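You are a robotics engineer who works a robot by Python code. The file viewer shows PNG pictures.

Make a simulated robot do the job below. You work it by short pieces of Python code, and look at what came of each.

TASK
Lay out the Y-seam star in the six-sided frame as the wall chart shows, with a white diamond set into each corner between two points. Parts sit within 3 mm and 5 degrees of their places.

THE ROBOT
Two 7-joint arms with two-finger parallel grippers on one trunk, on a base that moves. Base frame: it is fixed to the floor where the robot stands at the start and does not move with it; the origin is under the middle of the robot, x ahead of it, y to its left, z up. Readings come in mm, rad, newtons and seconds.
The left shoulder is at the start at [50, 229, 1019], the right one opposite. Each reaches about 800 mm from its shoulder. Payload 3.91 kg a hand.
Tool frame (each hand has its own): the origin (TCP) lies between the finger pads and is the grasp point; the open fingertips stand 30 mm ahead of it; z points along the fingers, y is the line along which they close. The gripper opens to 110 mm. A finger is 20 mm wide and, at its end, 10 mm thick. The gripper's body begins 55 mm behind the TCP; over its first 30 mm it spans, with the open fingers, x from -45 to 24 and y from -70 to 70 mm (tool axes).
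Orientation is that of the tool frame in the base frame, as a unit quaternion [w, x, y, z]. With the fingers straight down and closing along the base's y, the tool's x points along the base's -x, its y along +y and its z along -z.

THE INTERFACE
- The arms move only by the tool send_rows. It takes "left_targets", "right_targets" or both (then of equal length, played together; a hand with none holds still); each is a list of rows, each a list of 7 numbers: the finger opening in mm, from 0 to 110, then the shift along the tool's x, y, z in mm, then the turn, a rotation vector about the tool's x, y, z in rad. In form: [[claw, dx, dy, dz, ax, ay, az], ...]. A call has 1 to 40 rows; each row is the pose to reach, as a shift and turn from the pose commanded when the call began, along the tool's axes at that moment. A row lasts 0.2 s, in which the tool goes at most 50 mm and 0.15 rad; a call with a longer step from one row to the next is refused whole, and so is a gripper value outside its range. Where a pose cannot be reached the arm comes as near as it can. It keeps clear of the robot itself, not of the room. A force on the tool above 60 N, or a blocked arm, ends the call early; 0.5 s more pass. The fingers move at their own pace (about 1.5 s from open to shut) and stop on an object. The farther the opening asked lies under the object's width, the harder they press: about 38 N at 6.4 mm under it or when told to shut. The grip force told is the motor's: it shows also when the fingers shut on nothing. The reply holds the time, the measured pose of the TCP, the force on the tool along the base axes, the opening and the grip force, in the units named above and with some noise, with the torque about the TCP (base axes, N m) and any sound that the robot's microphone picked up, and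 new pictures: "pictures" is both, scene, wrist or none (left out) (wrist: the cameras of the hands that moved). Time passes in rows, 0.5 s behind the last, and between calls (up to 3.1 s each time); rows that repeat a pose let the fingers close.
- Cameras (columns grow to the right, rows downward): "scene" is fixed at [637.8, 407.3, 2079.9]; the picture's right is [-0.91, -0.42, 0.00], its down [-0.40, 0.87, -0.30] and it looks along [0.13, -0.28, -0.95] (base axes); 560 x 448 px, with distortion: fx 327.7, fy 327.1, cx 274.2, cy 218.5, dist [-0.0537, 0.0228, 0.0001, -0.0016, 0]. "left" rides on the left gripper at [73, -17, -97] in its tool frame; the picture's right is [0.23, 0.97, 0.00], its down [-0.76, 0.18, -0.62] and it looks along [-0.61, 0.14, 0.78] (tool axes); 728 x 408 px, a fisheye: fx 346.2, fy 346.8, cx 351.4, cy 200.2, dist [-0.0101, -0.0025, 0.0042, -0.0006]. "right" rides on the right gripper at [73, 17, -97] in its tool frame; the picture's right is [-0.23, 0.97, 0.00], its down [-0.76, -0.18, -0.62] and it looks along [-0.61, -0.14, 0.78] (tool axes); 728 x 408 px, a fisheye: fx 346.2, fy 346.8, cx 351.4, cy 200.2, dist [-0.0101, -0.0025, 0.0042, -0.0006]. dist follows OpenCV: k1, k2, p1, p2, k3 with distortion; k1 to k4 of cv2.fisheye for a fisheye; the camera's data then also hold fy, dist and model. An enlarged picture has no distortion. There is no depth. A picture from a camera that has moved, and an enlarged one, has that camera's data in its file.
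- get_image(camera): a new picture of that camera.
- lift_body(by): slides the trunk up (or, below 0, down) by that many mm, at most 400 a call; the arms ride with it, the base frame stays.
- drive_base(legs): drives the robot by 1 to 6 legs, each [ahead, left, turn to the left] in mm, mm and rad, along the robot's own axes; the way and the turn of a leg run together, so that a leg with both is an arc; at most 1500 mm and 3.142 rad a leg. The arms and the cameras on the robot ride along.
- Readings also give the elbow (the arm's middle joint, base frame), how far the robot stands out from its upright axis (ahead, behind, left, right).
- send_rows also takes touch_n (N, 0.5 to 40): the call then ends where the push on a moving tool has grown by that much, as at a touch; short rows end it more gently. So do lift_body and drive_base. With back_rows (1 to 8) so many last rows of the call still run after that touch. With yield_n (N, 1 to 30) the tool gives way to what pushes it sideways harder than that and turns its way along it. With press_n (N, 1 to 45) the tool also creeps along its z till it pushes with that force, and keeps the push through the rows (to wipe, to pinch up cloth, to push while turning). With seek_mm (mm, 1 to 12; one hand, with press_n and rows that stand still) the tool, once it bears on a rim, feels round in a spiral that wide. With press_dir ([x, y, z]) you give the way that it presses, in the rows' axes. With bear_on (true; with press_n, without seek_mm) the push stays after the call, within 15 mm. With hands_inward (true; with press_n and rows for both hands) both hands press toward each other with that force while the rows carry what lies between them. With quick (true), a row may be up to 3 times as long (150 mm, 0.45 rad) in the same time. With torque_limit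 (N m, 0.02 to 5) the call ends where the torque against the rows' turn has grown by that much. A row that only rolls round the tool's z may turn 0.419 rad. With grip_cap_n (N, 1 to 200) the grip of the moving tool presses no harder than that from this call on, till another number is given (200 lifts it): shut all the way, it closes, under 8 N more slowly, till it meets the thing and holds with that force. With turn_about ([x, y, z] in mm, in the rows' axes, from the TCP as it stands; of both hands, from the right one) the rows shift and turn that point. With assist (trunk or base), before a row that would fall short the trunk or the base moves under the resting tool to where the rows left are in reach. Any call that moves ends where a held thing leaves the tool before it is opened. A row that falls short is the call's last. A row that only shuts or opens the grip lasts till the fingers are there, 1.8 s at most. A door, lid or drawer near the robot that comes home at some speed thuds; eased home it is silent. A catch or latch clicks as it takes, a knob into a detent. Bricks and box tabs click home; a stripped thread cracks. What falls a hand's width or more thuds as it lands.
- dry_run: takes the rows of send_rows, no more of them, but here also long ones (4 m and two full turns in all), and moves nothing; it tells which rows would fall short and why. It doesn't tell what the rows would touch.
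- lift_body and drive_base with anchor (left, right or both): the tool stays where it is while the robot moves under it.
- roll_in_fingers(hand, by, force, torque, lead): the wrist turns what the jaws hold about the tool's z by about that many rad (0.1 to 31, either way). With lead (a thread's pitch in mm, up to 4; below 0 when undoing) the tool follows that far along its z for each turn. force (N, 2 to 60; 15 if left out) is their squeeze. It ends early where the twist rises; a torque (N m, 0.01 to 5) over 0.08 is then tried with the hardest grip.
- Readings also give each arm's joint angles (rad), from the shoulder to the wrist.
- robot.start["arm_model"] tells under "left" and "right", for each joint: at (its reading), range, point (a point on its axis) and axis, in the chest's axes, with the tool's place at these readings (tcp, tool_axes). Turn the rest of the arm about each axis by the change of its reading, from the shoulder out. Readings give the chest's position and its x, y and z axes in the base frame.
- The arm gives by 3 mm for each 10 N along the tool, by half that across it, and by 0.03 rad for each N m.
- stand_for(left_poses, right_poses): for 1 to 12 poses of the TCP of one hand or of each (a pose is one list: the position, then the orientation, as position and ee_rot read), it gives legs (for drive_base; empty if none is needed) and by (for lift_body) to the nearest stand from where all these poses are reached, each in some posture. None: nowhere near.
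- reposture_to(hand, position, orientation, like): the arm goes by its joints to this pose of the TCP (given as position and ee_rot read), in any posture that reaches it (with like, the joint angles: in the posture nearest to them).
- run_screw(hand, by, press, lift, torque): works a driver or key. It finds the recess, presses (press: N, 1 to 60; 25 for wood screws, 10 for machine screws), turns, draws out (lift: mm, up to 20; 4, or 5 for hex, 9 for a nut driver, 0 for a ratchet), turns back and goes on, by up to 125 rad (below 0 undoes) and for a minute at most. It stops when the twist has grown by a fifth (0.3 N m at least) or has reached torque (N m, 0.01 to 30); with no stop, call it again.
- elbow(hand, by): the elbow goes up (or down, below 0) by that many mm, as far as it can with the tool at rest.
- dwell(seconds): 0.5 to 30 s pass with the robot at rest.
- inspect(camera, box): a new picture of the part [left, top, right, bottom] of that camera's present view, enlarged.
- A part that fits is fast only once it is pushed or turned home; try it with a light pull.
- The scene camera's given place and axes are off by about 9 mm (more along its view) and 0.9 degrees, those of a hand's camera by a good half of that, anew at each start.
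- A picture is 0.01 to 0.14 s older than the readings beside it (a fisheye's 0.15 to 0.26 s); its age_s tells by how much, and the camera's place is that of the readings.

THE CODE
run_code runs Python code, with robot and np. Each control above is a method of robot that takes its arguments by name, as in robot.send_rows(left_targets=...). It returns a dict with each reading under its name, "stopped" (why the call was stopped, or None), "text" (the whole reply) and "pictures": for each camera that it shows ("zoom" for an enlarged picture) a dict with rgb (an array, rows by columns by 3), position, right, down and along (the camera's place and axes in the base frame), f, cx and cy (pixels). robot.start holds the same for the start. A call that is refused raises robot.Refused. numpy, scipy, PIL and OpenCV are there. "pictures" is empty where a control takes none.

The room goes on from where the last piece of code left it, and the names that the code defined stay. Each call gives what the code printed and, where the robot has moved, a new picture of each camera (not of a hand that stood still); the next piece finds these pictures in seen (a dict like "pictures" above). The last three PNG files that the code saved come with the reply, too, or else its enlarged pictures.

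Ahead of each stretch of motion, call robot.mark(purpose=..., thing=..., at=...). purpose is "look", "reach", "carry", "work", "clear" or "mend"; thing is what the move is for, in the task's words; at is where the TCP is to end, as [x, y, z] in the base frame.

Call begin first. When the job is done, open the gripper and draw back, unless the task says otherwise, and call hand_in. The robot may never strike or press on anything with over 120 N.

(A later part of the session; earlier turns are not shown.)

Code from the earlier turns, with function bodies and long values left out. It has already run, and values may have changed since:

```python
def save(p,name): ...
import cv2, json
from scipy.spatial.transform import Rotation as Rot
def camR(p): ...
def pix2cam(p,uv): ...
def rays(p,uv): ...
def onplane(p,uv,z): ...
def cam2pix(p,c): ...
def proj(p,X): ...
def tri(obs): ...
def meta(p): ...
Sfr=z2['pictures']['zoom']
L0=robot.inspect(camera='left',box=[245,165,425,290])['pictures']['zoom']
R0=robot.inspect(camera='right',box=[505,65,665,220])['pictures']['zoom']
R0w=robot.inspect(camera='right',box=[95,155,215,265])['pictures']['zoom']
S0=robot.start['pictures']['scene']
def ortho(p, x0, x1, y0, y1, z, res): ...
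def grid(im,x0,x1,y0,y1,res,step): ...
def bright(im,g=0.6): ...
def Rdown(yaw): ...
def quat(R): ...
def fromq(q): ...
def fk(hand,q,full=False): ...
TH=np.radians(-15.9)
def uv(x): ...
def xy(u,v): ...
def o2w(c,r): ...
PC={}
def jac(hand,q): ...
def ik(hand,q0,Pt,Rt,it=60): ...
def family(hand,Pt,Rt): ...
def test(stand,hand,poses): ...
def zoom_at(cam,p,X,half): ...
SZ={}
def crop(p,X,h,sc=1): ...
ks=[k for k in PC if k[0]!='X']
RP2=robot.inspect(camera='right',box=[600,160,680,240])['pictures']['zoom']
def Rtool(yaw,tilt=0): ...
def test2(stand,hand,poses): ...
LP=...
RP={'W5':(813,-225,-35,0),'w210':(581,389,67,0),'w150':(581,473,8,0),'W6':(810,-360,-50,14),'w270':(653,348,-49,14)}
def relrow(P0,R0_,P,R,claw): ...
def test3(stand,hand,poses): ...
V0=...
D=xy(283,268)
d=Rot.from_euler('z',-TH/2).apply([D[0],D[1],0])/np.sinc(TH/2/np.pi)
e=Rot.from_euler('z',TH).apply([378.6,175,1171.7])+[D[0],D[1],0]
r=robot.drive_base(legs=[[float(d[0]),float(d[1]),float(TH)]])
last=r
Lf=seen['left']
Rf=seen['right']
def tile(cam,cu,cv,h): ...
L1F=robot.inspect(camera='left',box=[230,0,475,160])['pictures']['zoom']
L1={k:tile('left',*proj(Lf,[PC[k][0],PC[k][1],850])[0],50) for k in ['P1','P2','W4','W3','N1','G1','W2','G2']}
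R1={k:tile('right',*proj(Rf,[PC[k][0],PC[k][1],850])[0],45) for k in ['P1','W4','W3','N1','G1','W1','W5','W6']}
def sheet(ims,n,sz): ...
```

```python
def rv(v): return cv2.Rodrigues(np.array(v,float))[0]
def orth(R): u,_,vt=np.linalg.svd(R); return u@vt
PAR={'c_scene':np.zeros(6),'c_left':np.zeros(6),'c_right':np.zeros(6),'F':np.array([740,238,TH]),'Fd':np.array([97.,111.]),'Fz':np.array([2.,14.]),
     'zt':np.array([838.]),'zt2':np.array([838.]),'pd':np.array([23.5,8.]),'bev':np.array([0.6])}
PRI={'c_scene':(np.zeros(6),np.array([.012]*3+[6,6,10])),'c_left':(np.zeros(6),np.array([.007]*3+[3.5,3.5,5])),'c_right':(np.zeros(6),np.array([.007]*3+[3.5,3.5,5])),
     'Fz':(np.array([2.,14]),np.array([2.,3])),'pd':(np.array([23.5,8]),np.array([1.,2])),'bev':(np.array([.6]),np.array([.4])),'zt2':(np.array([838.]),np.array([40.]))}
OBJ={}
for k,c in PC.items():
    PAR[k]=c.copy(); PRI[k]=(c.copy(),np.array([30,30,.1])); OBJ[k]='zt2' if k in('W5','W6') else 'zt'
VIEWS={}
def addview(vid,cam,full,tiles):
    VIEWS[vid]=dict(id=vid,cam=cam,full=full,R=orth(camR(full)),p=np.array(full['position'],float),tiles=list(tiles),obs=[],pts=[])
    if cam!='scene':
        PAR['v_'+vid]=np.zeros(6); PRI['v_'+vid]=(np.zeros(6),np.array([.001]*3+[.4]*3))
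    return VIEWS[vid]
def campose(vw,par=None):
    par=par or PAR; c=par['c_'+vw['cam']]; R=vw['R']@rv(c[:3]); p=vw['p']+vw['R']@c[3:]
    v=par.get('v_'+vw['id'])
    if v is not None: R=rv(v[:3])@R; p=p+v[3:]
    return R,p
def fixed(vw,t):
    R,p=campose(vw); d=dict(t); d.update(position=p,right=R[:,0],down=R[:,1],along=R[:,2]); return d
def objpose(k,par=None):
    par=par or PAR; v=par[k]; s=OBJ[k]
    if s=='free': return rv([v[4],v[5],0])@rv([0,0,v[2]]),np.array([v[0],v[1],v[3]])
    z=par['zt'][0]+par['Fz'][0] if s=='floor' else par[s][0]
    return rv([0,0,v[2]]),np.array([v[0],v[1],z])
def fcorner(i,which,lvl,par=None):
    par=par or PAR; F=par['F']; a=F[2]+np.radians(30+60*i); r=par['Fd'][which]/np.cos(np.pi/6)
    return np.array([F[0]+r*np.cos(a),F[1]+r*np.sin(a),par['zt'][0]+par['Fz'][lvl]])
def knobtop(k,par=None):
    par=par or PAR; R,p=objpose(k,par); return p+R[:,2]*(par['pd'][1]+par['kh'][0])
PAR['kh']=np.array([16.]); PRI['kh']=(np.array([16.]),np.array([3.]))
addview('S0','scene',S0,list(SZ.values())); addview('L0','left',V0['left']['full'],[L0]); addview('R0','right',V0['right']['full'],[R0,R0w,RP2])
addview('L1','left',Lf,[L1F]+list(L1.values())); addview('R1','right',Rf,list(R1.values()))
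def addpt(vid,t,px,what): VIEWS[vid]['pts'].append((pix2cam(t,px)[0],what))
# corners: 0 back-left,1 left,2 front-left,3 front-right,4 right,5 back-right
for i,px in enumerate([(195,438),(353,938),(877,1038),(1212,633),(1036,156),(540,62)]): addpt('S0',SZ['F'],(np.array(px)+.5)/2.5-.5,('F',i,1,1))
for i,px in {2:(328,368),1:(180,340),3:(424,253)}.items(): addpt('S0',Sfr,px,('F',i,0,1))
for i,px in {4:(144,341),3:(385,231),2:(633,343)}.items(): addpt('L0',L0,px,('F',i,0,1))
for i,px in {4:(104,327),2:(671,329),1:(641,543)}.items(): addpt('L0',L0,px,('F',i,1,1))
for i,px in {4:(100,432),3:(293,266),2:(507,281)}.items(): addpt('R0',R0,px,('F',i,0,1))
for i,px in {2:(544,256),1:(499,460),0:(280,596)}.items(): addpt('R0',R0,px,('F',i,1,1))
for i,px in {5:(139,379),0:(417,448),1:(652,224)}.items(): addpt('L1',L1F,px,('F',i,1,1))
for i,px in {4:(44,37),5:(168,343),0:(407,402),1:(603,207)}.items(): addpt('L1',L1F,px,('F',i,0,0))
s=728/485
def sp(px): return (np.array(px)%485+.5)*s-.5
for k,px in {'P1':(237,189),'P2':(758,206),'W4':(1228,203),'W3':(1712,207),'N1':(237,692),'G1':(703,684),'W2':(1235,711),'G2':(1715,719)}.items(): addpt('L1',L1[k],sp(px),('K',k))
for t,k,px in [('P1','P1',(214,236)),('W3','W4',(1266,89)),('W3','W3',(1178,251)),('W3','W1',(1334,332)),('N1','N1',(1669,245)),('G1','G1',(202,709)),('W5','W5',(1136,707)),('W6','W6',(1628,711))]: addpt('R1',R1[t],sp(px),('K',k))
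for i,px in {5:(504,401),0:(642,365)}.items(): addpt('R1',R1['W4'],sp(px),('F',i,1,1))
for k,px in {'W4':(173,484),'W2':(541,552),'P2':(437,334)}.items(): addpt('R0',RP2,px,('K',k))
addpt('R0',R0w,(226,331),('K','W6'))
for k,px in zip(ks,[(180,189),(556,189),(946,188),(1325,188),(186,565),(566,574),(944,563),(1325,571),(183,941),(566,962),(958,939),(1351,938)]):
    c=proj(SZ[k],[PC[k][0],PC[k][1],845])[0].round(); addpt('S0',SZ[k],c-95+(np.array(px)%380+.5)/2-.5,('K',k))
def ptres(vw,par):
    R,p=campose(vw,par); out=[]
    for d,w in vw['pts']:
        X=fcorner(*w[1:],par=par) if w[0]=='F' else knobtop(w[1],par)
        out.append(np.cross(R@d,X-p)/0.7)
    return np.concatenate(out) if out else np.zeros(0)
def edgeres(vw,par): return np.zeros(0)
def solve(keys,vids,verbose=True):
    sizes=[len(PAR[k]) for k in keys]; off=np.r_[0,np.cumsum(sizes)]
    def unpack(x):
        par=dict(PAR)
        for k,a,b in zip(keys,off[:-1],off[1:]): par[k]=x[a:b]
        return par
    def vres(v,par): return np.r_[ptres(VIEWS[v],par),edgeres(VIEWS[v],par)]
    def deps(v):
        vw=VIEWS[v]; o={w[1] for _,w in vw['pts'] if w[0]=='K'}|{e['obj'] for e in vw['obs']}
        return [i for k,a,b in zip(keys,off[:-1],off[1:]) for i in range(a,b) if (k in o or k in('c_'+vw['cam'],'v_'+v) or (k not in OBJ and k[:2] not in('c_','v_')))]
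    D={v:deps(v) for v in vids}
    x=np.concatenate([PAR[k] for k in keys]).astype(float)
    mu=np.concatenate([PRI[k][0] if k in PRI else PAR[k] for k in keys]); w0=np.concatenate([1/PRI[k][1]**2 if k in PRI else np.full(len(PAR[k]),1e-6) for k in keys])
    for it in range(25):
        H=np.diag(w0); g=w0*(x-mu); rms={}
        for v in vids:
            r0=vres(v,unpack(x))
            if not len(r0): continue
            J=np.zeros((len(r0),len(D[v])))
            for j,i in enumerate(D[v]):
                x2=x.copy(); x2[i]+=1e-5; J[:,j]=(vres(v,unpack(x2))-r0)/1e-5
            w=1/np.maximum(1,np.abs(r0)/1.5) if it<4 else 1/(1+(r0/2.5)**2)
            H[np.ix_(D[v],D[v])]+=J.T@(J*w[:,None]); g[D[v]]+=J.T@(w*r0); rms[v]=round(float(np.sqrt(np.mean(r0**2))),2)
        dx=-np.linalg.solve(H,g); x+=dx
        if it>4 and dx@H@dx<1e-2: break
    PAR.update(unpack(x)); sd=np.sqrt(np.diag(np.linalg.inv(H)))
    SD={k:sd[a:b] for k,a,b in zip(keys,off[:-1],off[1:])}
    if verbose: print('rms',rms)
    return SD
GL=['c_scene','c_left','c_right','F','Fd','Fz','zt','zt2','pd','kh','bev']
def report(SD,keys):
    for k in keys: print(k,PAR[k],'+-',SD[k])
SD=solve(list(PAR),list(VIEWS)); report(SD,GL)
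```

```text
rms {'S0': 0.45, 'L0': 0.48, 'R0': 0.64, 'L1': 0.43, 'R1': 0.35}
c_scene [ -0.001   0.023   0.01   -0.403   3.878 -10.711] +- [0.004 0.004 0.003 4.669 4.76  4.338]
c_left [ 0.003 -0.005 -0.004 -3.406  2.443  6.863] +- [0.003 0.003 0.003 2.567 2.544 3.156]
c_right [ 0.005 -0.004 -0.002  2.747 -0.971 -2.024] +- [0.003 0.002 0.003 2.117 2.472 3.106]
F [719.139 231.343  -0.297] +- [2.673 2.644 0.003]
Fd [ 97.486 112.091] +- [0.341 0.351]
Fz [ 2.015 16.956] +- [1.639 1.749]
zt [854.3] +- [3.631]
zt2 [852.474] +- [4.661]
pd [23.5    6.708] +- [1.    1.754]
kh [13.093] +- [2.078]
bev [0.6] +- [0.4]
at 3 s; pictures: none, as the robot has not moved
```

```python
from scipy.ndimage import map_coordinates, gaussian_filter1d
NRM=[np.array([np.cos(a),np.sin(a),0]) for a in np.radians([60,120,240,300])]
ZH=np.array([0,0,1.])
def edge3d(obj,i,lvl,par):
    # -> A,B, outward normal, up axis, bevel radius
    if obj in('Fi','Fo'):
        w=int(obj=='Fo'); A=fcorner(i,w,lvl,par); B=fcorner(i+1,w,lvl,par); a=par['F'][2]+np.radians(60+60*i)
        return A,B,np.array([np.cos(a),np.sin(a),0])*(1 if w else -1),ZH,0.0
    R,p=objpose(obj,par); a,t=par['pd']; C=[(2*a,0),(0,a/np.cos(np.pi/6)),(-2*a,0),(0,-a/np.cos(np.pi/6))]
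    return p+R@np.r_[C[i],t*lvl],p+R@np.r_[C[(i+1)%4],t*lvl],R@NRM[i],R[:,2],par['bev'][0]
def cr3(a,b): return np.stack([a[...,1]*b[...,2]-a[...,2]*b[...,1],a[...,2]*b[...,0]-a[...,0]*b[...,2],a[...,0]*b[...,1]-a[...,1]*b[...,0]],-1)
def eres1(e,R,p,par):
    A,B,n,up,r=edge3d(e['obj'],e['i'],e['lvl'],par); o=n+up*(2*e['lvl']-1); A=A-r*o; B=B-r*o
    m=cr3(e['d']@R.T,B-A); m/=np.linalg.norm(m,axis=1)[:,None]; m*=np.sign(m@o)[:,None]
    return m@(p-A)-r
def edgeres(vw,par):
    if not vw['obs']: return np.zeros(0)
    R,p=campose(vw,par)
    return np.concatenate([eres1(e,R,p,par)/e['s'] for e in vw['obs']])
def box_poly(R,c,lo,hi):
    N=np.vstack([R.T,-R.T]); return N,np.r_[hi,-np.array(lo)]+N@c
def occluders(objs,m=0.0):
    O={}
    for k in objs:
        R,p=objpose(k); a,t=PAR['pd']; N=np.array([R@n for n in NRM]+[R[:,2],-R[:,2]])
        O[k]=(N,N@p+np.array([a+m]*4+[t+m,m]))
        N=np.array([R@[np.cos(b),np.sin(b),0] for b in np.arange(8)*np.pi/4]+[R[:,2],-R[:,2]])
        O[k+'k']=(N,N@p+np.array([9.5]*8+[t+PAR['kh'][0]+2,-t]))
    for i in range(6):
        R=rv([0,0,PAR['F'][2]+np.radians(60+60*i)])
        O['F%d'%i]=box_poly(R,np.r_[PAR['F'][:2],PAR['zt']],[PAR['Fd'][0]-m,-63,0],[PAR['Fd'][1]+m,63,PAR['Fz'][1]+m])
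    return O
def hits(poly,P,Q):
    N,b=poly; d=(Q-P)@N.T; s=b-P@N.T
    with np.errstate(divide='ignore',invalid='ignore'): t=s/d
    t1=np.where(d>1e-9,t,np.inf).min(1); t0=np.where(d<-1e-9,t,-np.inf).max(1)
    return (np.maximum(t0,0)<np.minimum(t1,1))&~((np.abs(d)<=1e-9)&(s<0)).any(1)
MOUNT={}
for h in('left','right'):
    p=robot.start['pictures'][h]; Rt=fromq(robot.start[h+'_ee_rot']).as_matrix()
    MOUNT[h]=(orth(Rt.T@camR(p)),np.array([74.,-16.5 if h=='left' else 17.,-96.5]))
def toolpose(vw):
    v=PAR['v_'+vw['id']]; Rm,pm=MOUNT[vw['cam']]; Rt=rv(v[:3])@vw['R']@Rm.T
    return Rt,vw['p']+v[3:]-Rt@pm
def handpolys(vw):
    if vw['cam']=='scene': return {}
    Rt,pt=toolpose(vw); g=vw.get('gap',110)/2
    return {'f1':box_poly(Rt,pt,[-13,g-3,-60],[13,g+14,33]),'f2':box_poly(Rt,pt,[-13,-g-14,-60],[13,-g+3,33]),
            'f3':box_poly(Rt,pt,[-13,g-3,-60],[13,g+21,5]),'f4':box_poly(Rt,pt,[-13,-g-21,-60],[13,-g+3,5]),'body':box_poly(Rt,pt,[-45,-80,-85],[26,80,-52])}
def besttile(vw,X):
    best=np.full(len(X),-1); sc=np.zeros(len(X)); R,p=campose(vw); c=(X-p)@R
    for j,t in enumerate(vw['tiles']):
        px=cam2pix(t,c); H,W=t['rgb'].shape[:2]
        ok=(c[:,2]>1)&(px[:,0]>12)&(px[:,0]<W-12)&(px[:,1]>12)&(px[:,1]<H-12)&(t['f']>sc)
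        best[ok]=j; sc[ok]=t['f']
    return best
def measure(vw,objs,win,present,frame=True,winF=None):
    R,p=campose(vw); O=occluders(present,0.25); O.update(handpolys(vw)); out=[]
    todo=[(k,i) for k in objs for i in range(4)]+([(k,i) for k in('Fi','Fo') for i in range(6)] if frame else [])
    for k,i in todo:
        A,B,n,up,r=edge3d(k,i,1,PAR); lvl=0 if n@(p-A)>0 else 1; isF=k in('Fi','Fo'); wn=(winF or win) if isF else win
        A,B,n,up,r=edge3d(k,i,lvl,PAR); L=np.linalg.norm(B-A); e=(B-A)/L
        mg=16 if k=='Fo' else 4
        ss=np.arange(mg,L-mg,0.5); X=A+ss[:,None]*e
        m=np.cross(A-p,e); m/=np.linalg.norm(m); o=n+up*(2*lvl-1); m*=np.sign(m@o)
        X=X-r*o+r*m; vis=np.ones(len(X),bool)
        for nm,poly in O.items():
            if nm==k or (isF and nm=='F%d'%i): continue
            for sh in((0,) if lvl else (0,wn+.3)): vis&=~hits(poly,X+sh*m,p[None])
        if k=='Fi' and vw.get('nofi'): continue
        tj=besttile(vw,X); vis&=tj>=0
        if vis.sum()<20: continue
        oo=np.arange(-wn-1.5,wn+1.5001,0.04); prof=np.zeros((len(X),len(oo),3)); pxmm=[]
        for j in set(tj[vis]):
            sel=vis&(tj==j); t=vw['tiles'][j]; px=cam2pix(t,((X[sel,None]+oo[None,:,None]*m).reshape(-1,3)-p)@R)
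            pxmm.append(np.linalg.norm(px[25]-px[0]))
            for c in range(3): prof[sel,:,c]=map_coordinates(t['rgb'][...,c].astype(np.float32),[px[:,1],px[:,0]],order=1,mode='nearest').reshape(-1,len(oo))
        pxmm=np.mean(pxmm); sg=max(0.8/pxmm,0.07)/0.04; pts=[]
        for c0 in range(0,len(X)-5,6):
            if not vis[c0:c0+6].all(): continue
            pr=prof[c0:c0+6].mean(0)
            if isF: f=pr[:,0]-1.25*pr[:,2]
            elif k[0]=='W': f=pr.mean(1)
            elif k[0]=='G': f=pr[:,1]-1.1*pr[:,2]
            elif k[0]=='P': f=pr[:,2]-0.9*pr[:,1]
            else: f=pr[:,2]*1.0-pr[:,0]*1.0
            g=-gaussian_filter1d(f,sg,order=1); inw=np.abs(oo)<=wn
            j=np.argmax(np.where(inw,g*np.exp(-.5*(oo/(1.3*wn))**2),-1e9))
            while 0<j<len(g)-1 and max(g[j-1],g[j+1])>g[j]: j+=1 if g[j+1]>g[j-1] else -1
            if not inw[j] or g[j]*sg*2.5<2.0: continue
            pts.append((ss[c0:c0+6].mean(),oo[j]+0.02*(g[j-1]-g[j+1])/(g[j-1]-2*g[j]+g[j+1]-1e-12)))
        if len(pts)<3: continue
        pts=np.array(pts); tol=max(0.1,0.45/pxmm); best=None
        for a in range(len(pts)):
            for b in range(a+2,len(pts)):
                sl=(pts[b,1]-pts[a,1])/(pts[b,0]-pts[a,0]); inl=np.abs(pts[a,1]+sl*(pts[:,0]-pts[a,0])-pts[:,1])<tol
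                if best is None or inl.sum()>best.sum(): best=inl
        if best.sum()<max(3,0.5*len(pts)): continue
        q=pts[best]; co=np.polyfit(q[:,0],q[:,1],1); s2=q[:,0].mean()+np.array([-1,1])*q[:,0].std()
        Y=A-r*o+r*m+s2[:,None]*e+np.polyval(co,s2)[:,None]*m; d=(Y-p)@R; d/=np.linalg.norm(d,axis=1)[:,None]
        Yall=A-r*o+r*m+q[:,:1]*e+q[:,1:]*m
        out.append(dict(obj=k,i=i,lvl=lvl,d=d,s=np.hypot(0.1,0.35/pxmm)*(1.5 if len(q)<6 else 1),all=(Yall-p)@R,n=len(q)))
    names=set(objs)|({'Fi','Fo'} if frame else set())
    vw['obs']=[e for e in vw['obs'] if e['obj'] not in names]+out
def overlay(vw,t,objs,sc=1,frame=True,g=0.75):
    im=cv2.resize(bright(t['rgb'],g),None,fx=sc,fy=sc,interpolation=cv2.INTER_CUBIC); f=fixed(vw,t)
    def P(px): return tuple(int(round(a)) for a in np.clip(((px+.5)*sc-.5)*16,-1e6,1e6))
    for k,i in [(k,i) for k in objs for i in range(4)]+([(k,i) for k in('Fi','Fo') for i in range(6)] if frame else []):
        for lvl in(0,1):
            A,B,n,_,_=edge3d(k,i,lvl,PAR)
            if lvl==0 and n@(f['position']-A)<0: continue
            if min((A-f['position'])@f['along'],(B-f['position'])@f['along'])<5: continue
            a,b=proj(f,[A,B]); cv2.line(im,P(a),P(b),(0,255,255),1,cv2.LINE_AA,4)
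    for e in vw['obs']:
        for px in cam2pix(t,e['all']): cv2.circle(im,P(px),24,(255,0,0),-1,cv2.LINE_AA,4)
    return im
MO={'S0':ks,'L0':[],'R0':['P2','W4','W2'],'L1':['P1','P2','W4','W3','N1','W2','G2'],'R1':['P1','W4','W3','N1','W1','W5','W6','P2']}
for win in(1.8,1.2):
    for v,o in MO.items(): measure(VIEWS[v],o,win,ks)
    SD=solve(list(PAR),list(VIEWS))
report(SD,GL)
save(sheet([overlay(VIEWS['L1'],L1F,ks),overlay(VIEWS['L1'],L1['W4'],ks),overlay(VIEWS['R0'],R0,ks),overlay(VIEWS['L0'],L0,ks)],2,728),'a.png')
FT=[tile('left',205,135,50),tile('left',495,190,50),tile('right',215,195,50),tile('right',490,145,50)]
save(sheet([bright(t['rgb'],.7) for t in FT],2,728),'b.png')
```

```text
rms {'S0': 0.68, 'L0': 1.05, 'R0': 1.26, 'L1': 0.71, 'R1': 2.83}
rms {'S0': 0.73, 'L0': 1.14, 'R0': 1.25, 'L1': 0.75, 'R1': 1.24}
c_scene [  0.003   0.02    0.012   2.876   6.732 -10.846] +- [0.002 0.001 0.002 2.911 2.861 3.894]
c_left [ 0.    -0.006 -0.004 -4.242  2.078  8.001] +- [0.001 0.002 0.002 2.397 2.314 3.055]
c_right [ 0.005 -0.006 -0.004  2.412  1.19  -0.864] +- [0.001 0.002 0.002 1.938 2.162 2.914]
F [720.402 229.657  -0.298] +- [2.437 2.399 0.002]
Fd [ 96.607 112.539] +- [0.217 0.253]
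Fz [ 4.077 13.608] +- [0.239 0.235]
zt [856.103] +- [3.051]
zt2 [858.115] +- [3.245]
pd [23.365  7.226] +- [0.063 0.373]
kh [9.584] +- [0.289]
bev [0.433] +- [0.297]
at 3 s; pictures: a.png, b.png
```

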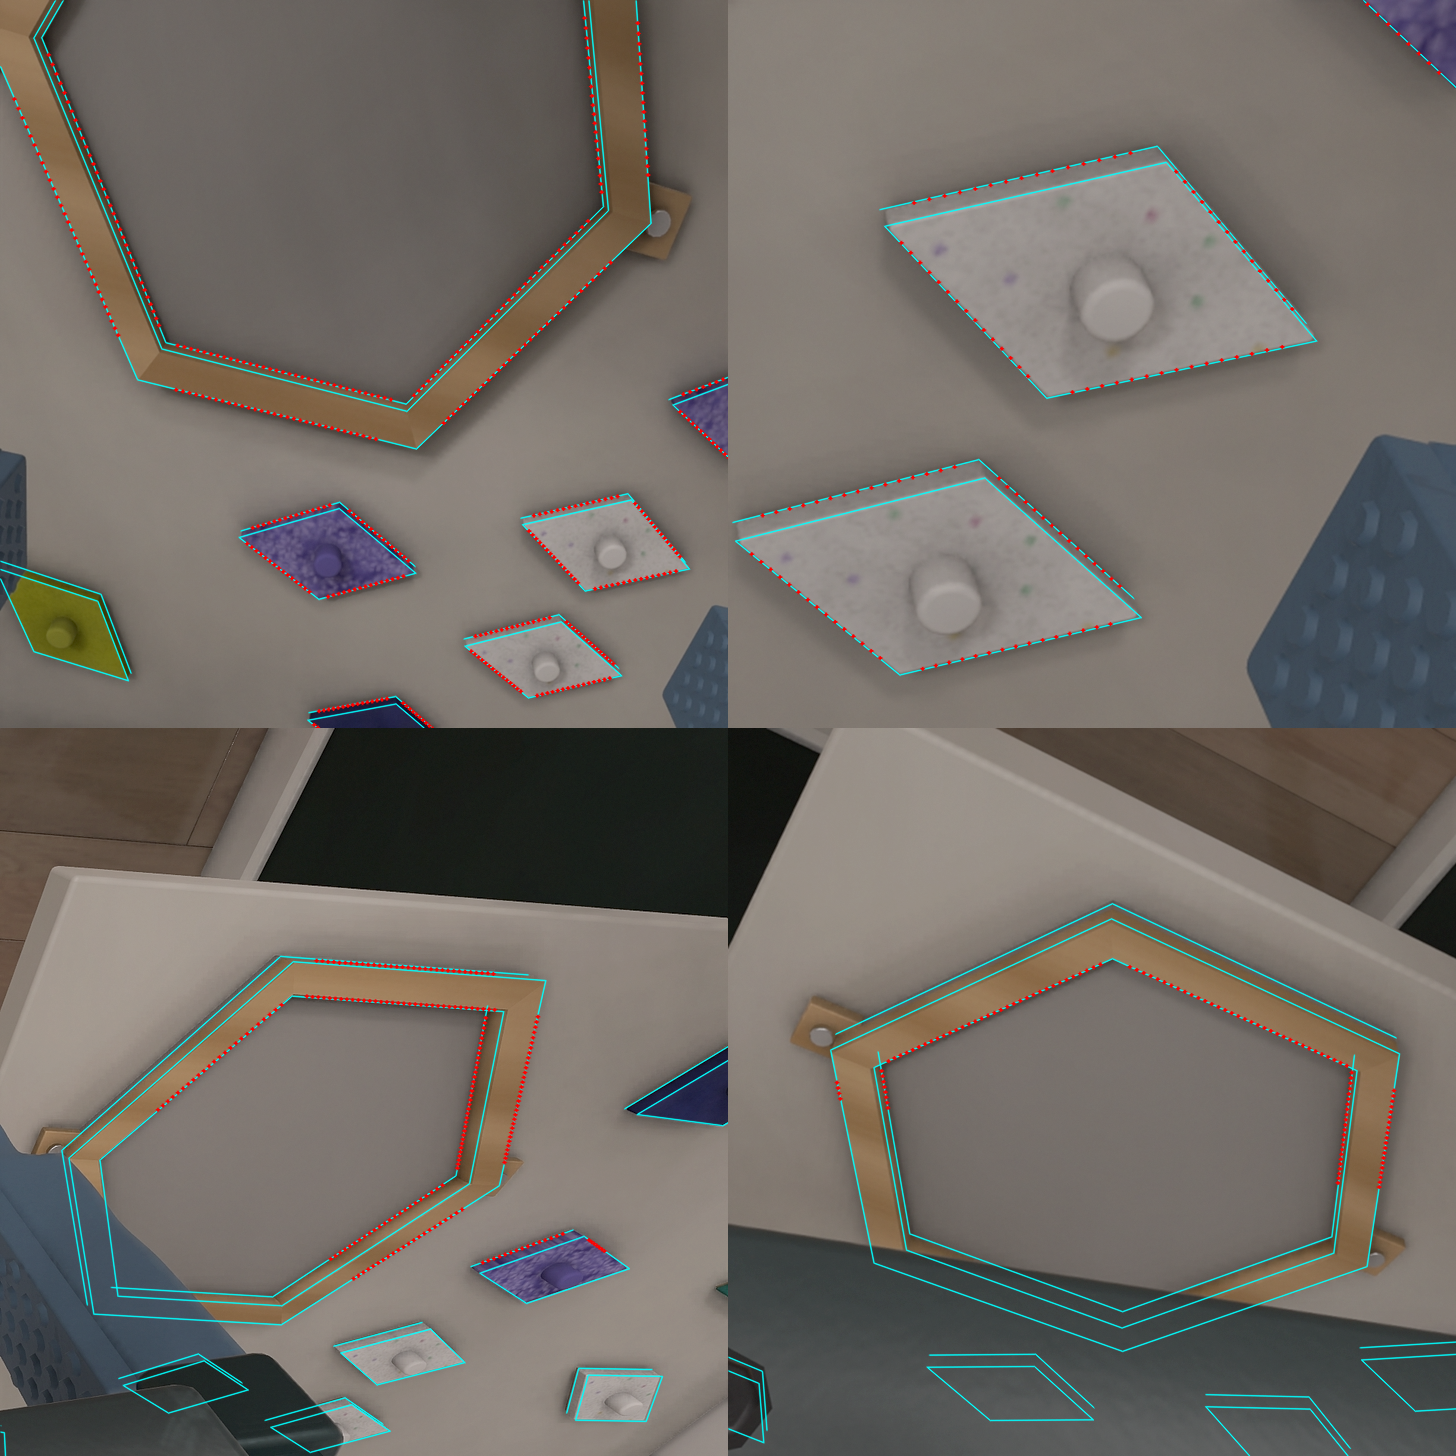

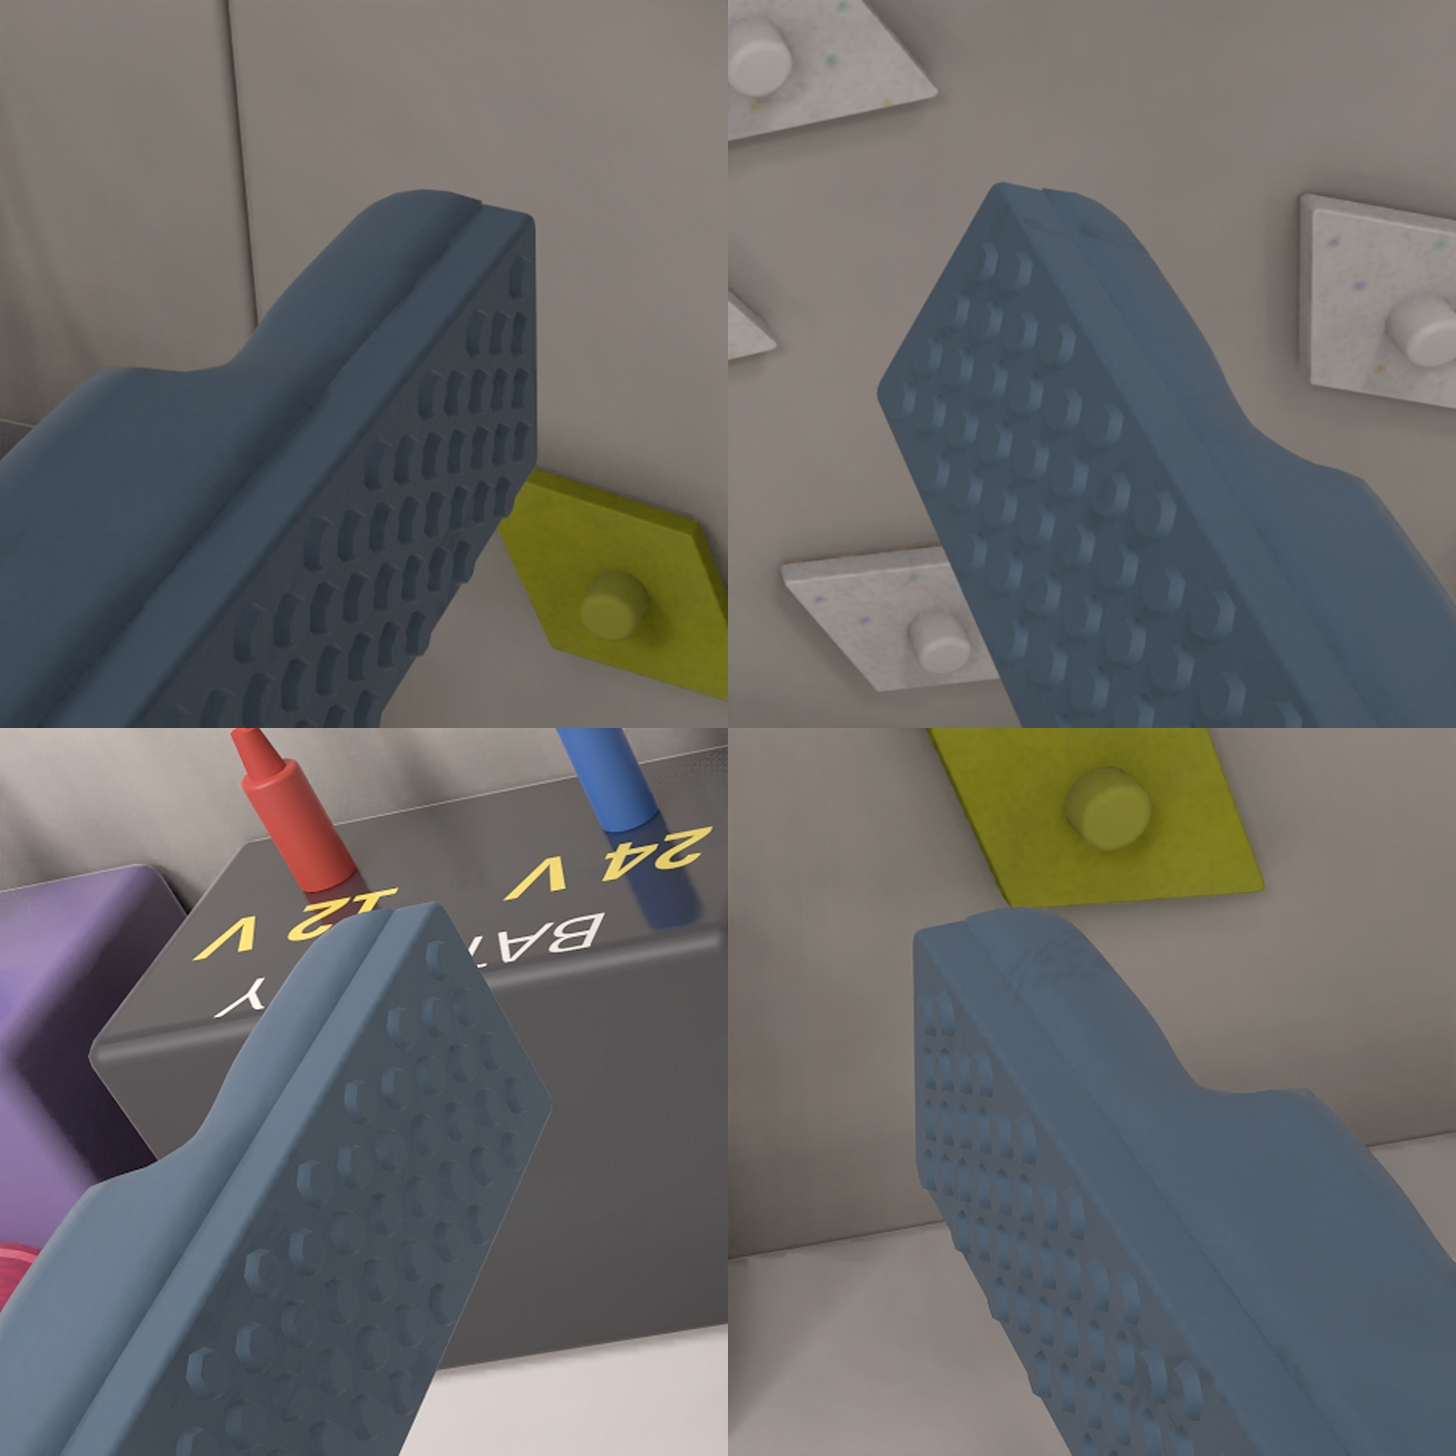

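```python
PAR['fg']=np.array([10.,0.5,30.]); PRI['fg']=(PAR['fg'].copy(),np.array([1.,.6,.3])); GL.append('fg')
for v,t,px,sx,sy in [('L1',0,(536,213),1,-1),('L1',0,(538,466),-1,-1),('L1',1,(270,180),1,1),('L1',1,(147,394),-1,1),('R1',2,(440,174),1,-1),('R1',2,(554,378),-1,-1),('R1',3,(184,202),1,1),('R1',3,(188,440),-1,1)]:
    addpt(v,FT[t],px,('T',sx,sy,110.))
def ptres(vw,par):
    if not vw['pts']: return np.zeros(0)
    R,p=campose(vw,par); out=[]
    for d,w in vw['pts']:
        if w[0]=='T':
            Rm,pm=MOUNT[vw['cam']]; c=par['c_'+vw['cam']]; f=par['fg']
            out.append(cr3(Rm@rv(c[:3])@d,np.array([w[1]*f[0],w[2]*(w[3]/2+f[1]),f[2]])-pm-Rm@c[3:])/0.2); continue
        X=fcorner(*w[1:],par=par) if w[0]=='F' else knobtop(w[1],par)
        out.append(cr3(R@d,X-p)/0.7)
    return np.concatenate(out)
def handpolys(vw):
    if vw['cam']=='scene': return {}
    Rt,pt=toolpose(vw); g=vw.get('gap',110)/2
    return {'f1':box_poly(Rt,pt,[-12,g-2,-60],[12,g+13,32]),'f2':box_poly(Rt,pt,[-12,-g-13,-60],[12,-g+2,32]),
            'f3':box_poly(Rt,pt,[-12,g-2,-60],[12,g+19,8]),'f4':box_poly(Rt,pt,[-12,-g-19,-60],[12,-g+2,8]),'body':box_poly(Rt,pt,[-45,-75,-85],[22,75,-55])}
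for v in VIEWS.values(): v['obs']=[]
SD=solve(list(PAR),list(VIEWS)); report(SD,GL)
for win in(2.2,1.5,1.0):
    for v,o in MO.items(): measure(VIEWS[v],o,win,ks)
    SD=solve(list(PAR),list(VIEWS))
report(SD,GL)
def resid(v):
    vw=VIEWS[v]; R,p=campose(vw)
    print(v,' '.join('%s.%d%s:%+.2f,%+.2f'%(e['obj'],e['i'],'bt'[e['lvl']],*eres1(e,R,p,PAR)) for e in vw['obs']))
for v in VIEWS: resid(v)
save(sheet([overlay(VIEWS['R1'],R1['W5'],ks),overlay(VIEWS['R1'],R1['W4'],ks),overlay(VIEWS['R0'],RP2,ks),overlay(VIEWS['L0'],L0,ks)],2,728),'a.png')
```

```text
rms {'S0': 0.45, 'L0': 0.61, 'R0': 0.66, 'L1': 0.4, 'R1': 0.34}
c_scene [ -0.001   0.022   0.008  -0.18    5.041 -12.723] +- [0.003 0.003 0.002 4.188 4.161 2.635]
c_left [-0.001 -0.003 -0.005 -2.58   0.396  5.415] +- [0.002 0.002 0.001 0.424 0.407 1.334]
c_right [ 0.006 -0.004 -0.004  4.395  0.128 -2.908] +- [0.002 0.002 0.001 0.306 0.418 1.412]
F [718.548 232.886  -0.296] +- [0.953 0.79  0.002]
Fd [ 97.511 112.131] +- [0.283 0.275]
Fz [ 1.832 17.376] +- [1.632 1.731]
zt [854.76] +- [2.294]
zt2 [853.829] +- [3.023]
pd [23.5    6.707] +- [1.    1.752]
kh [13.091] +- [2.072]
bev [0.6] +- [0.4]
fg [ 9.718  0.341 30.003] +- [0.121 0.512 0.299]
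rms {'S0': 0.82, 'L0': 2.26, 'R0': 1.43, 'L1': 0.71, 'R1': 2.47}
rms {'S0': 1.03, 'L0': 0.93, 'R0': 1.51, 'L1': 0.73, 'R1': 1.42}
rms {'S0': 0.79, 'L0': 1.07, 'R0': 1.19, 'L1': 0.74, 'R1': 1.2}
c_scene [  0.002   0.019   0.01    3.641   8.616 -11.218] +- [0.001 0.001 0.001 1.608 1.85  1.44 ]
c_left [ 0.001 -0.005 -0.006 -2.261  0.482  7.121] +- [0.001 0.001 0.001 0.201 0.3   1.171]
c_right [ 0.004 -0.003 -0.005  4.248 -0.385 -1.38 ] +- [0.001 0.001 0.001 0.191 0.293 1.218]
F [718.898 232.292  -0.295] +- [0.744 0.362 0.001]
Fd [ 96.782 112.484] +- [0.124 0.135]
Fz [ 2.972 13.543] +- [0.317 0.216]
zt [856.181] +- [1.27]
zt2 [857.436] +- [1.59]
pd [23.386  6.983] +- [0.042 0.314]
kh [9.805] +- [0.267]
bev [0.325] +- [0.262]
fg [ 9.609 -0.279 29.989] +- [0.112 0.445 0.298]
S0 W1.0b:-0.68,-0.79 W1.1b:-0.01,-0.04 W1.2t:-0.29,-0.34 W1.3t:-0.01,-0.07 W2.0t:+0.04,+0.07 W2.1b:-0.03,+0.08 W2.2t:-0.17,-0.18 W2.3t:-0.02,+0.07 W3.1b:-0.05,-0.01 W3.2t:+0.07,+0.06 W3.3t:+0.01,+0.00 W4.0b:-0.78,-0.84 W4.1b:+0.03,-0.16 W4.2t:+0.09,+0.07 W4.3t:+0.01,-0.17 N1.0b:-0.03,-0.03 N1.1b:-0.02,+0.05 N1.2t:-0.28,-0.28 N1.3t:-0.02,+0.02 N2.0b:+0.09,+0.05 N2.1b:+0.10,+0.06 N2.2t:+0.05,+0.10 N2.3t:+0.03,+0.10 P1.0b:-0.34,-0.46 P1.1b:-0.18,-0.04 P1.2t:-0.08,-0.12 P1.3t:-0.01,+0.00 P2.0b:-0.13,+0.01 P2.1b:+0.02,+0.11 P2.2t:+0.01,+0.07 P2.3t:-0.09,-0.07 G1.0b:-0.15,-0.15 G1.1b:-0.07,-0.13 G1.2t:-0.10,-0.16 G1.3t:-0.07,-0.13 G2.0t:+0.09,+0.02 G2.1b:+0.14,+0.04 G2.2b:-0.05,-0.03 G2.3t:-0.01,+0.06 W5.0b:+0.04,+0.12 W5.1b:-0.04,-0.02 W5.2t:-0.04,+0.03 W5.3t:-0.13,-0.05 W6.0t:+0.02,+0.12 W6.1t:-0.04,-0.01 W6.2b:-0.04,+0.02 W6.3b:-0.20,-0.02 Fi.0b:+0.41,+0.57 Fi.1t:+0.10,+0.00 Fi.2t:-0.14,-0.12 Fi.3b:-0.10,-0.03 Fi.4b:+0.26,+0.26 Fi.5b:+0.01,+0.04 Fo.0t:+0.33,+0.27 Fo.1b:-0.44,-0.35 Fo.2b:-0.23,-0.26 Fo.3t:-0.02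,-0.10 Fo.4t:-0.17,-0.16 Fo.5t:+0.19,+0.19
L0 Fi.1b:+0.24,+0.22 Fi.2t:-0.29,-0.18 Fi.3t:-0.09,-0.08 Fi.4b:+0.01,+0.04 Fo.0t:+0.13,+0.26 Fo.1t:+0.02,+0.01 Fo.4t:+0.08,+0.02
R0 P2.0t:-0.05,+0.01 P2.1b:-0.11,-0.11 P2.2t:+0.05,+0.07 P2.3t:+0.09,+0.13 W4.0t:+0.21,+0.21 W4.1b:-0.14,-0.14 W4.2t:-0.13,-0.15 W2.0t:-0.17,-0.13 W2.1b:-0.02,-0.04 W2.2b:+0.10,+0.12 W2.3t:-0.06,-0.09 Fi.2t:-0.36,-0.28 Fi.3t:-0.34,-0.37 Fo.0t:+0.05,+0.08 Fo.1t:+0.02,+0.01 Fo.2b:-0.76,-0.76
L1 P1.0b:+0.07,+0.04 P1.1b:+0.04,+0.02 P1.2t:+0.09,+0.06 P1.3t:+0.02,+0.00 P2.0t:+0.15,+0.21 P2.1b:+0.03,+0.06 P2.2t:+0.01,+0.14 P2.3t:+0.04,+0.08 W4.0b:-0.45,-0.45 W4.1b:+0.02,+0.02 W4.2t:-0.03,-0.07 W4.3t:+0.03,-0.02 W3.0b:+0.02,-0.04 W3.1b:-0.04,-0.01 W3.2t:+0.09,+0.00 W3.3t:-0.00,-0.02 N1.0b:+0.02,+0.03 N1.1b:-0.08,-0.05 N1.2t:-0.06,-0.07 N1.3t:-0.06,-0.04 W2.0t:+0.01,+0.07 W2.1b:-0.03,-0.05 W2.2b:-0.05,+0.02 W2.3t:+0.01,-0.04 G2.0t:-0.00,+0.04 G2.1b:+0.00,+0.01 G2.2b:+0.06,+0.09 G2.3t:+0.07,+0.05 Fi.0b:+0.24,+0.22 Fi.1b:+0.19,+0.22 Fi.4b:+0.01,+0.05 Fi.5b:+0.10,+0.17 Fo.0t:+0.07,+0.07 Fo.1t:+0.10,+0.08 Fo.4t:+0.09,+0.03 Fo.5t:+0.09,+0.04
R1 P1.0t:+0.02,+0.01 P1.1b:-0.01,+0.01 P1.2b:-0.04,-0.07 P1.3t:-0.05,+0.03 W4.0t:+0.06,+0.08 W4.1b:+0.02,+0.02 W4.2b:+0.09,+0.09 W4.3t:+0.00,-0.02 W3.0t:-0.07,-0.07 W3.1b:-0.01,-0.01 W3.2b:-0.61,-0.63 W3.3t:-0.03,-0.07 N1.0t:-0.06,-0.01 N1.1b:-0.05,-0.01 N1.2t:+0.12,+0.14 N1.3t:-0.06,-0.02 W1.0t:+0.05,+0.05 W1.1b:-0.04,-0.04 W1.2b:+0.07,+0.05 W1.3t:-0.04,-0.06 W5.0b:+0.00,+0.07 W5.1b:-0.05,+0.02 W5.2t:+0.02,+0.06 W5.3t:-0.00,+0.04 W6.0t:-0.01,+0.06 W6.1t:+0.02,+0.04 W6.2b:+0.05,+0.16 W6.3b:+0.05,+0.04 P2.0t:+0.01,+0.08 P2.1b:+0.10,+0.16 P2.2b:+0.03,+0.07 P2.3t:-0.08,-0.02 Fi.0b:-0.17,-0.18 Fi.3t:-0.55,-0.61 Fi.4t:-0.84,-0.89 Fi.5b:+0.34,+0.33 Fo.0t:+0.16,+0.21 Fo.1t:-0.08,-0.04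 Fo.3b:-0.65,-0.58 Fo.4b:-0.45,-0.42 Fo.5t:+0.18,+0.13
at 3 s; pictures: a.png
```

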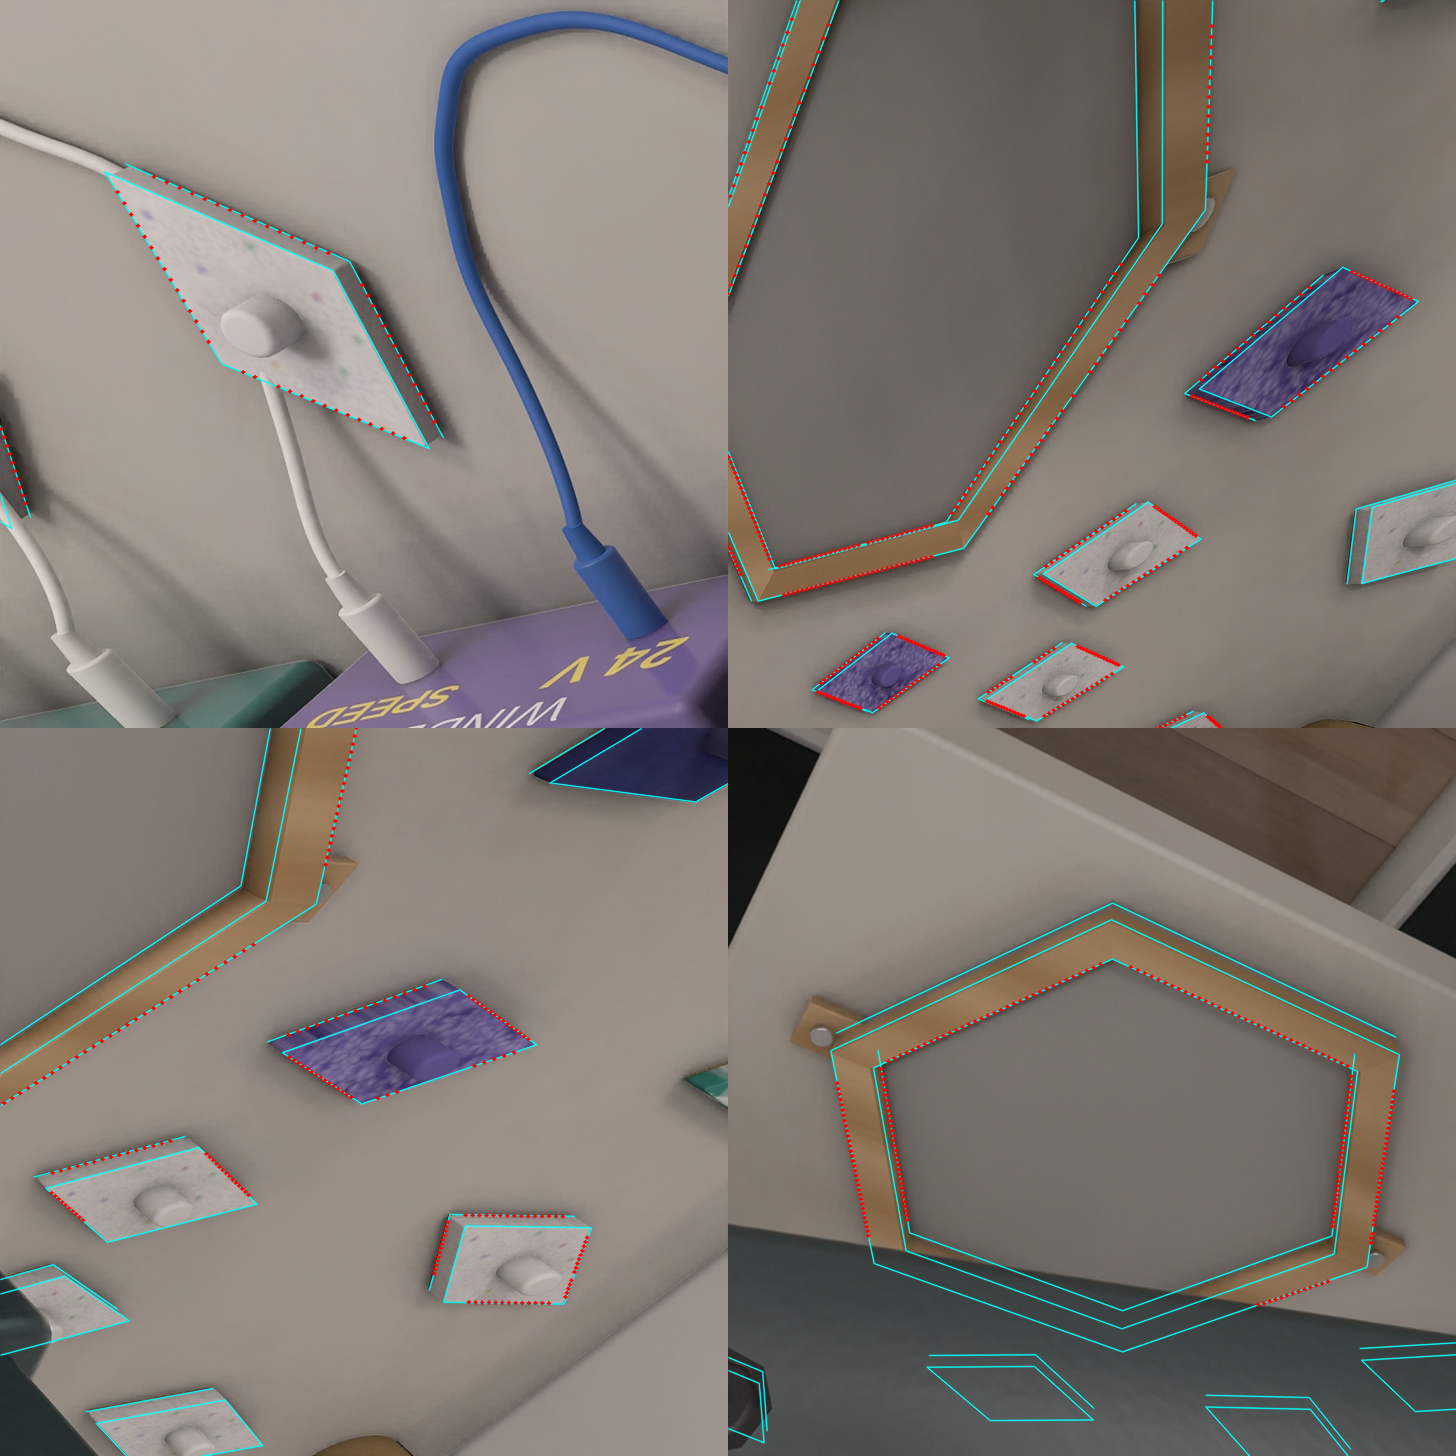

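```python
TH=float(PAR['F'][2]); U=np.array([np.cos(TH),np.sin(TH)]); V=np.array([-np.sin(TH),np.cos(TH)])
CMD={h:[np.array(last[h+'_position'],float),fromq(last[h+'_ee_rot']),110.] for h in('left','right')}
HIST=[]
def plan(hand,P,R,claw,up=0,down=0,vmax=42,wmax=0.125,nmin=2,clawfrom=0.0,via=None):
    P0,Q0,c0=CMD[hand]; P=np.array(P,float)
    cp=[P0]+([P0+[0,0,up]]*2 if up else [])+[np.array(v,float) for v in (via or [])]+([P+[0,0,down]]*2 if down else [])+[P]
    nv=len(via or [])
    rp=[0]+([0,0] if up else [])+list(np.linspace(0,1,nv+2)[1:-1])+([1,1] if down else [])+[1]
    from scipy.special import comb
    t=np.linspace(0,1,600); n=len(cp)-1; Bm=np.array([comb(n,i)*t**i*(1-t)**(n-i) for i in range(n+1)]).T
    X=Bm@np.array(cp); f=Bm@np.array(rp,float)
    dR=R*Q0.inv(); w=dR.as_rotvec()
    cost=np.r_[0,np.cumsum(np.maximum(np.linalg.norm(np.diff(X,axis=0),axis=1)/vmax,np.diff(f)*np.linalg.norm(w)/wmax)+1e-9)]
    T=cost[-1]; N=max(nmin,int(np.ceil(T+2))); sp_=np.minimum(1,np.minimum(np.arange(N)+.5,N-np.arange(N)-.5)/2); s=np.cumsum(sp_)/sp_.sum()*T
    rows=[]
    for k,si in enumerate(s):
        x=np.array([np.interp(si,cost,X[:,j]) for j in range(3)]); fi=np.interp(si,cost,f)
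        rows.append(relrow(P0,Q0,x,Rot.from_rotvec(w*fi)*Q0,claw if (k+1)/N>clawfrom else c0))
    return rows
def brief(r,hand):
    print('t',r['time'],'stop',r['stopped'],'pos',r[hand+'_position'],'err',(np.array(r[hand+'_position'])-CMD[hand][0]).round(1),'rot err',(fromq(r[hand+'_ee_rot'])*CMD[hand][1].inv()).as_rotvec().round(3),'F',r[hand+'_force'],'gap',r[hand+'_finger_gap'],r[hand+'_grasp_force'])
    print('   q',r[hand+'_joint angles'],'elbow uv',uv(r[hand+'_elbow']).round(),r[hand+'_elbow'][2],'chest',r.get('chest position'),{k:v for k,v in r.items() if k not in robot.start})
def send(hand,rows,**kw):
    global last
    r=robot.send_rows(**{hand+'_targets':rows},**kw); last=r
    P0,Q0,_=CMD[hand]; e=rows[-1]
    if r['stopped'] is None: CMD[hand]=[P0+Q0.apply(e[1:4]),Q0*Rot.from_rotvec(e[4:]),e[0]]
    else: CMD[hand]=[np.array(r[hand+'_position'],float),fromq(r[hand+'_ee_rot']),e[0]]
    HIST.append((hand,list(CMD[hand]),{k:v for k,v in r.items() if k!='pictures'})); brief(r,hand)
    return r
def go(hand,P,R,claw,purpose,thing,**kw):
    rows=plan(hand,P,R,claw,**kw); d=robot.dry_run(**{hand+'_targets':rows})
    if 'every row is in reach' not in d['text']: raise RuntimeError(d['text'])
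    robot.mark(purpose=purpose,thing=thing,at=[float(a) for a in P])
    return send(hand,rows)
def grasp_pose(k,R,gapz=2.5):
    M=R.as_matrix(); _,p=objpose(k); low=10*abs(M[2,0])+18*abs(M[2,1])
    # finger axis crosses the knob axis 8 mm over the plate; lowest fingertip corner gapz over the plate
    c=p+[0,0,PAR['pd'][1]+8]; s=(8-gapz-low)/-M[2,2]
    return c+(s-30)*M[:,2]
NAME={'P':'purple diamond','G':'green diamond','N':'navy diamond','W':'white diamond'}
nview=[1]
def snap(hand,centres,wide=True):
    nview[0]+=1; vid=hand[0].upper()+str(nview[0]); full=robot.get_image(camera=hand)['pictures'][hand]
    vw=addview(vid,hand,full,[]); vw['gap']=last[hand+'_finger_gap']; vw['cmd']=list(CMD[hand])
    for X,rad in centres:
        f=fixed(vw,full); c=proj(f,X)[0]; h=min(150,346*rad/np.linalg.norm(X-f['position']))
        if 20<c[0]<708 and 5<c[1]<300: vw['tiles'].append(tile(hand,c[0],c[1],h))
    if wide:
        for cu in(170,300,430,560):
            for cv in(75,205): vw['tiles'].append(tile(hand,cu,cv,75))
    return vw
for k in ks: print(k,uv(PAR[k]).round(1),np.degrees(PAR[k][2]-TH).round(1))
print('frame',uv(PAR['F']),'walls',uv(onplane(fixed(VIEWS['L1'],L1['G2']),[sp((1882,650))],856)[0]),uv(onplane(fixed(VIEWS['L1'],L1['N1']),[sp((240,819))],856)[0]),'chest',uv(last['chest position']))
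Rg=Rtool(TH+np.radians(5)); Pg=grasp_pose('P1',Rg)
r=go('left',Pg+[0,0,35],Rg,34,'reach','purple diamond',down=30)
```

```text
W1 [911.5 728.9] 83.5
W2 [788.7 792.3] 63.0
W3 [836.  602.4] 91.7
W4 [760.8 607.3] 88.6
N1 [913.5 528.2] 87.6
N2 [553.3 653.6] 116.8
P1 [800.8 469.3] 91.4
P2 [680.8 652.7] 96.4
G1 [879.6 338. ] 52.1
G2 [532.5 816. ] 82.6
W5 [ 779.7 -214.4] 18.3
W6 [ 773.9 -344.1] 178.0
frame [620.158 431.482] walls [481.12  890.008] [983.13  548.162] chest [280.673 273.748]
t 5.1 stop None pos [902.4, 214.2, 931.0] err [-0.4 -1.7  0.3] rot err [-0.002 -0.002 -0.   ] F [0.6, 0.0, -0.1] gap 34.3 0.0
   q [2.056, 0.574, -1.998, 1.442, -1.152, 1.484, -2.307] elbow uv [567. 658.] 1137.1 chest [348.0, 179.3, 1018.7] {"left joints allow a turn about the tool's z of": [0.698, -5.411]}
at 5 s; pictures: scene, left
```

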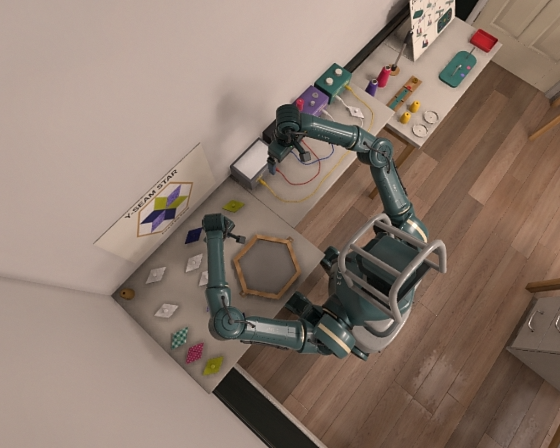

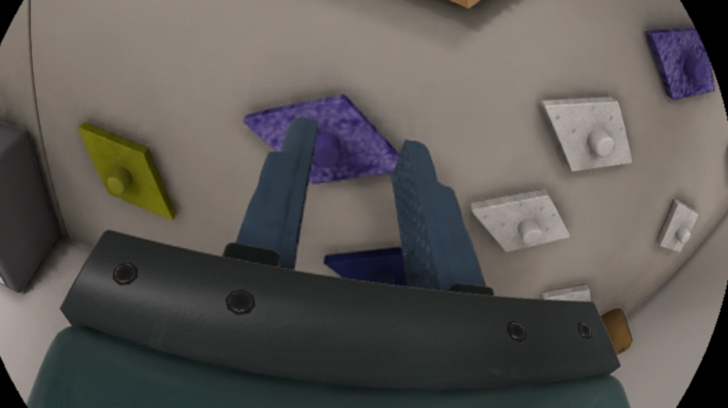

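```python
def ctr(k): return objpose(k)[1]+[0,0,4]
vw=snap('left',[(ctr('P1'),58),(ctr('W4'),55),(ctr('G1'),55)])
print(meta(vw['full'])['position'],toolpose(vw)[1],CMD['left'][0])
o=['P1','W4','G1','W3','P2']
for win in(2.5,1.2):
    measure(vw,o,win,ks,frame=False); SD=solve(list(PAR),list(VIEWS))
report(SD,GL+['v_'+vw['id']]); resid(vw['id'])
tt=tile('left',355,150,75)
save(sheet([overlay(vw,t,ks) for t in vw['tiles'][:3]]+[bright(tt['rgb'],.7)],2,728),'a.png')
```

```text
[ 826.1  214.  1027.6] [902.037 214.728 931.197] [902.758 215.87  930.664]
rms {'S0': 0.82, 'L0': 1.13, 'R0': 1.14, 'L1': 0.77, 'R1': 1.24, 'L2': 3.95}
rms {'S0': 0.81, 'L0': 1.14, 'R0': 1.15, 'L1': 0.76, 'R1': 1.23, 'L2': 0.39}
c_scene [ 0.002  0.019  0.01   4.954  8.67  -9.285] +- [0.001 0.001 0.001 1.556 1.803 1.243]
c_left [-0.    -0.004 -0.005 -2.357  0.415  6.776] +- [0.001 0.001 0.001 0.171 0.289 1.121]
c_right [ 0.004 -0.003 -0.005  4.185 -0.286 -2.089] +- [0.001 0.001 0.001 0.189 0.29  1.162]
F [718.25  231.85   -0.295] +- [0.642 0.279 0.001]
Fd [ 96.482 112.122] +- [0.099 0.104]
Fz [ 2.847 13.393] +- [0.311 0.208]
zt [858.637] +- [1.127]
zt2 [858.558] +- [1.505]
pd [23.31   7.142] +- [0.036 0.29 ]
kh [9.674] +- [0.26]
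bev [0.419] +- [0.249]
fg [ 9.646 -0.086 29.99 ] +- [0.11  0.424 0.298]
v_L2 [ 0.001  0.001 -0.001  0.118  0.255 -1.285] +- [0.001 0.001 0.001 0.304 0.307 0.29 ]
L2 W4.0t:+0.07,+0.10 W4.1b:+0.00,+0.02 W4.2b:+0.03,+0.04 W4.3t:+0.01,+0.01 G1.0b:+0.05,+0.05 G1.1b:+0.02,+0.03 G1.2t:+0.06,+0.05 G1.3t:+0.04,+0.03 W3.0t:+0.01,+0.06 W3.1b:-0.01,-0.03 W3.2t:+0.06,+0.06 W3.3t:-0.03,-0.04 P2.1b:+0.01,+0.05 P2.2b:-0.01,+0.05
at 5 s; pictures: a.png
```

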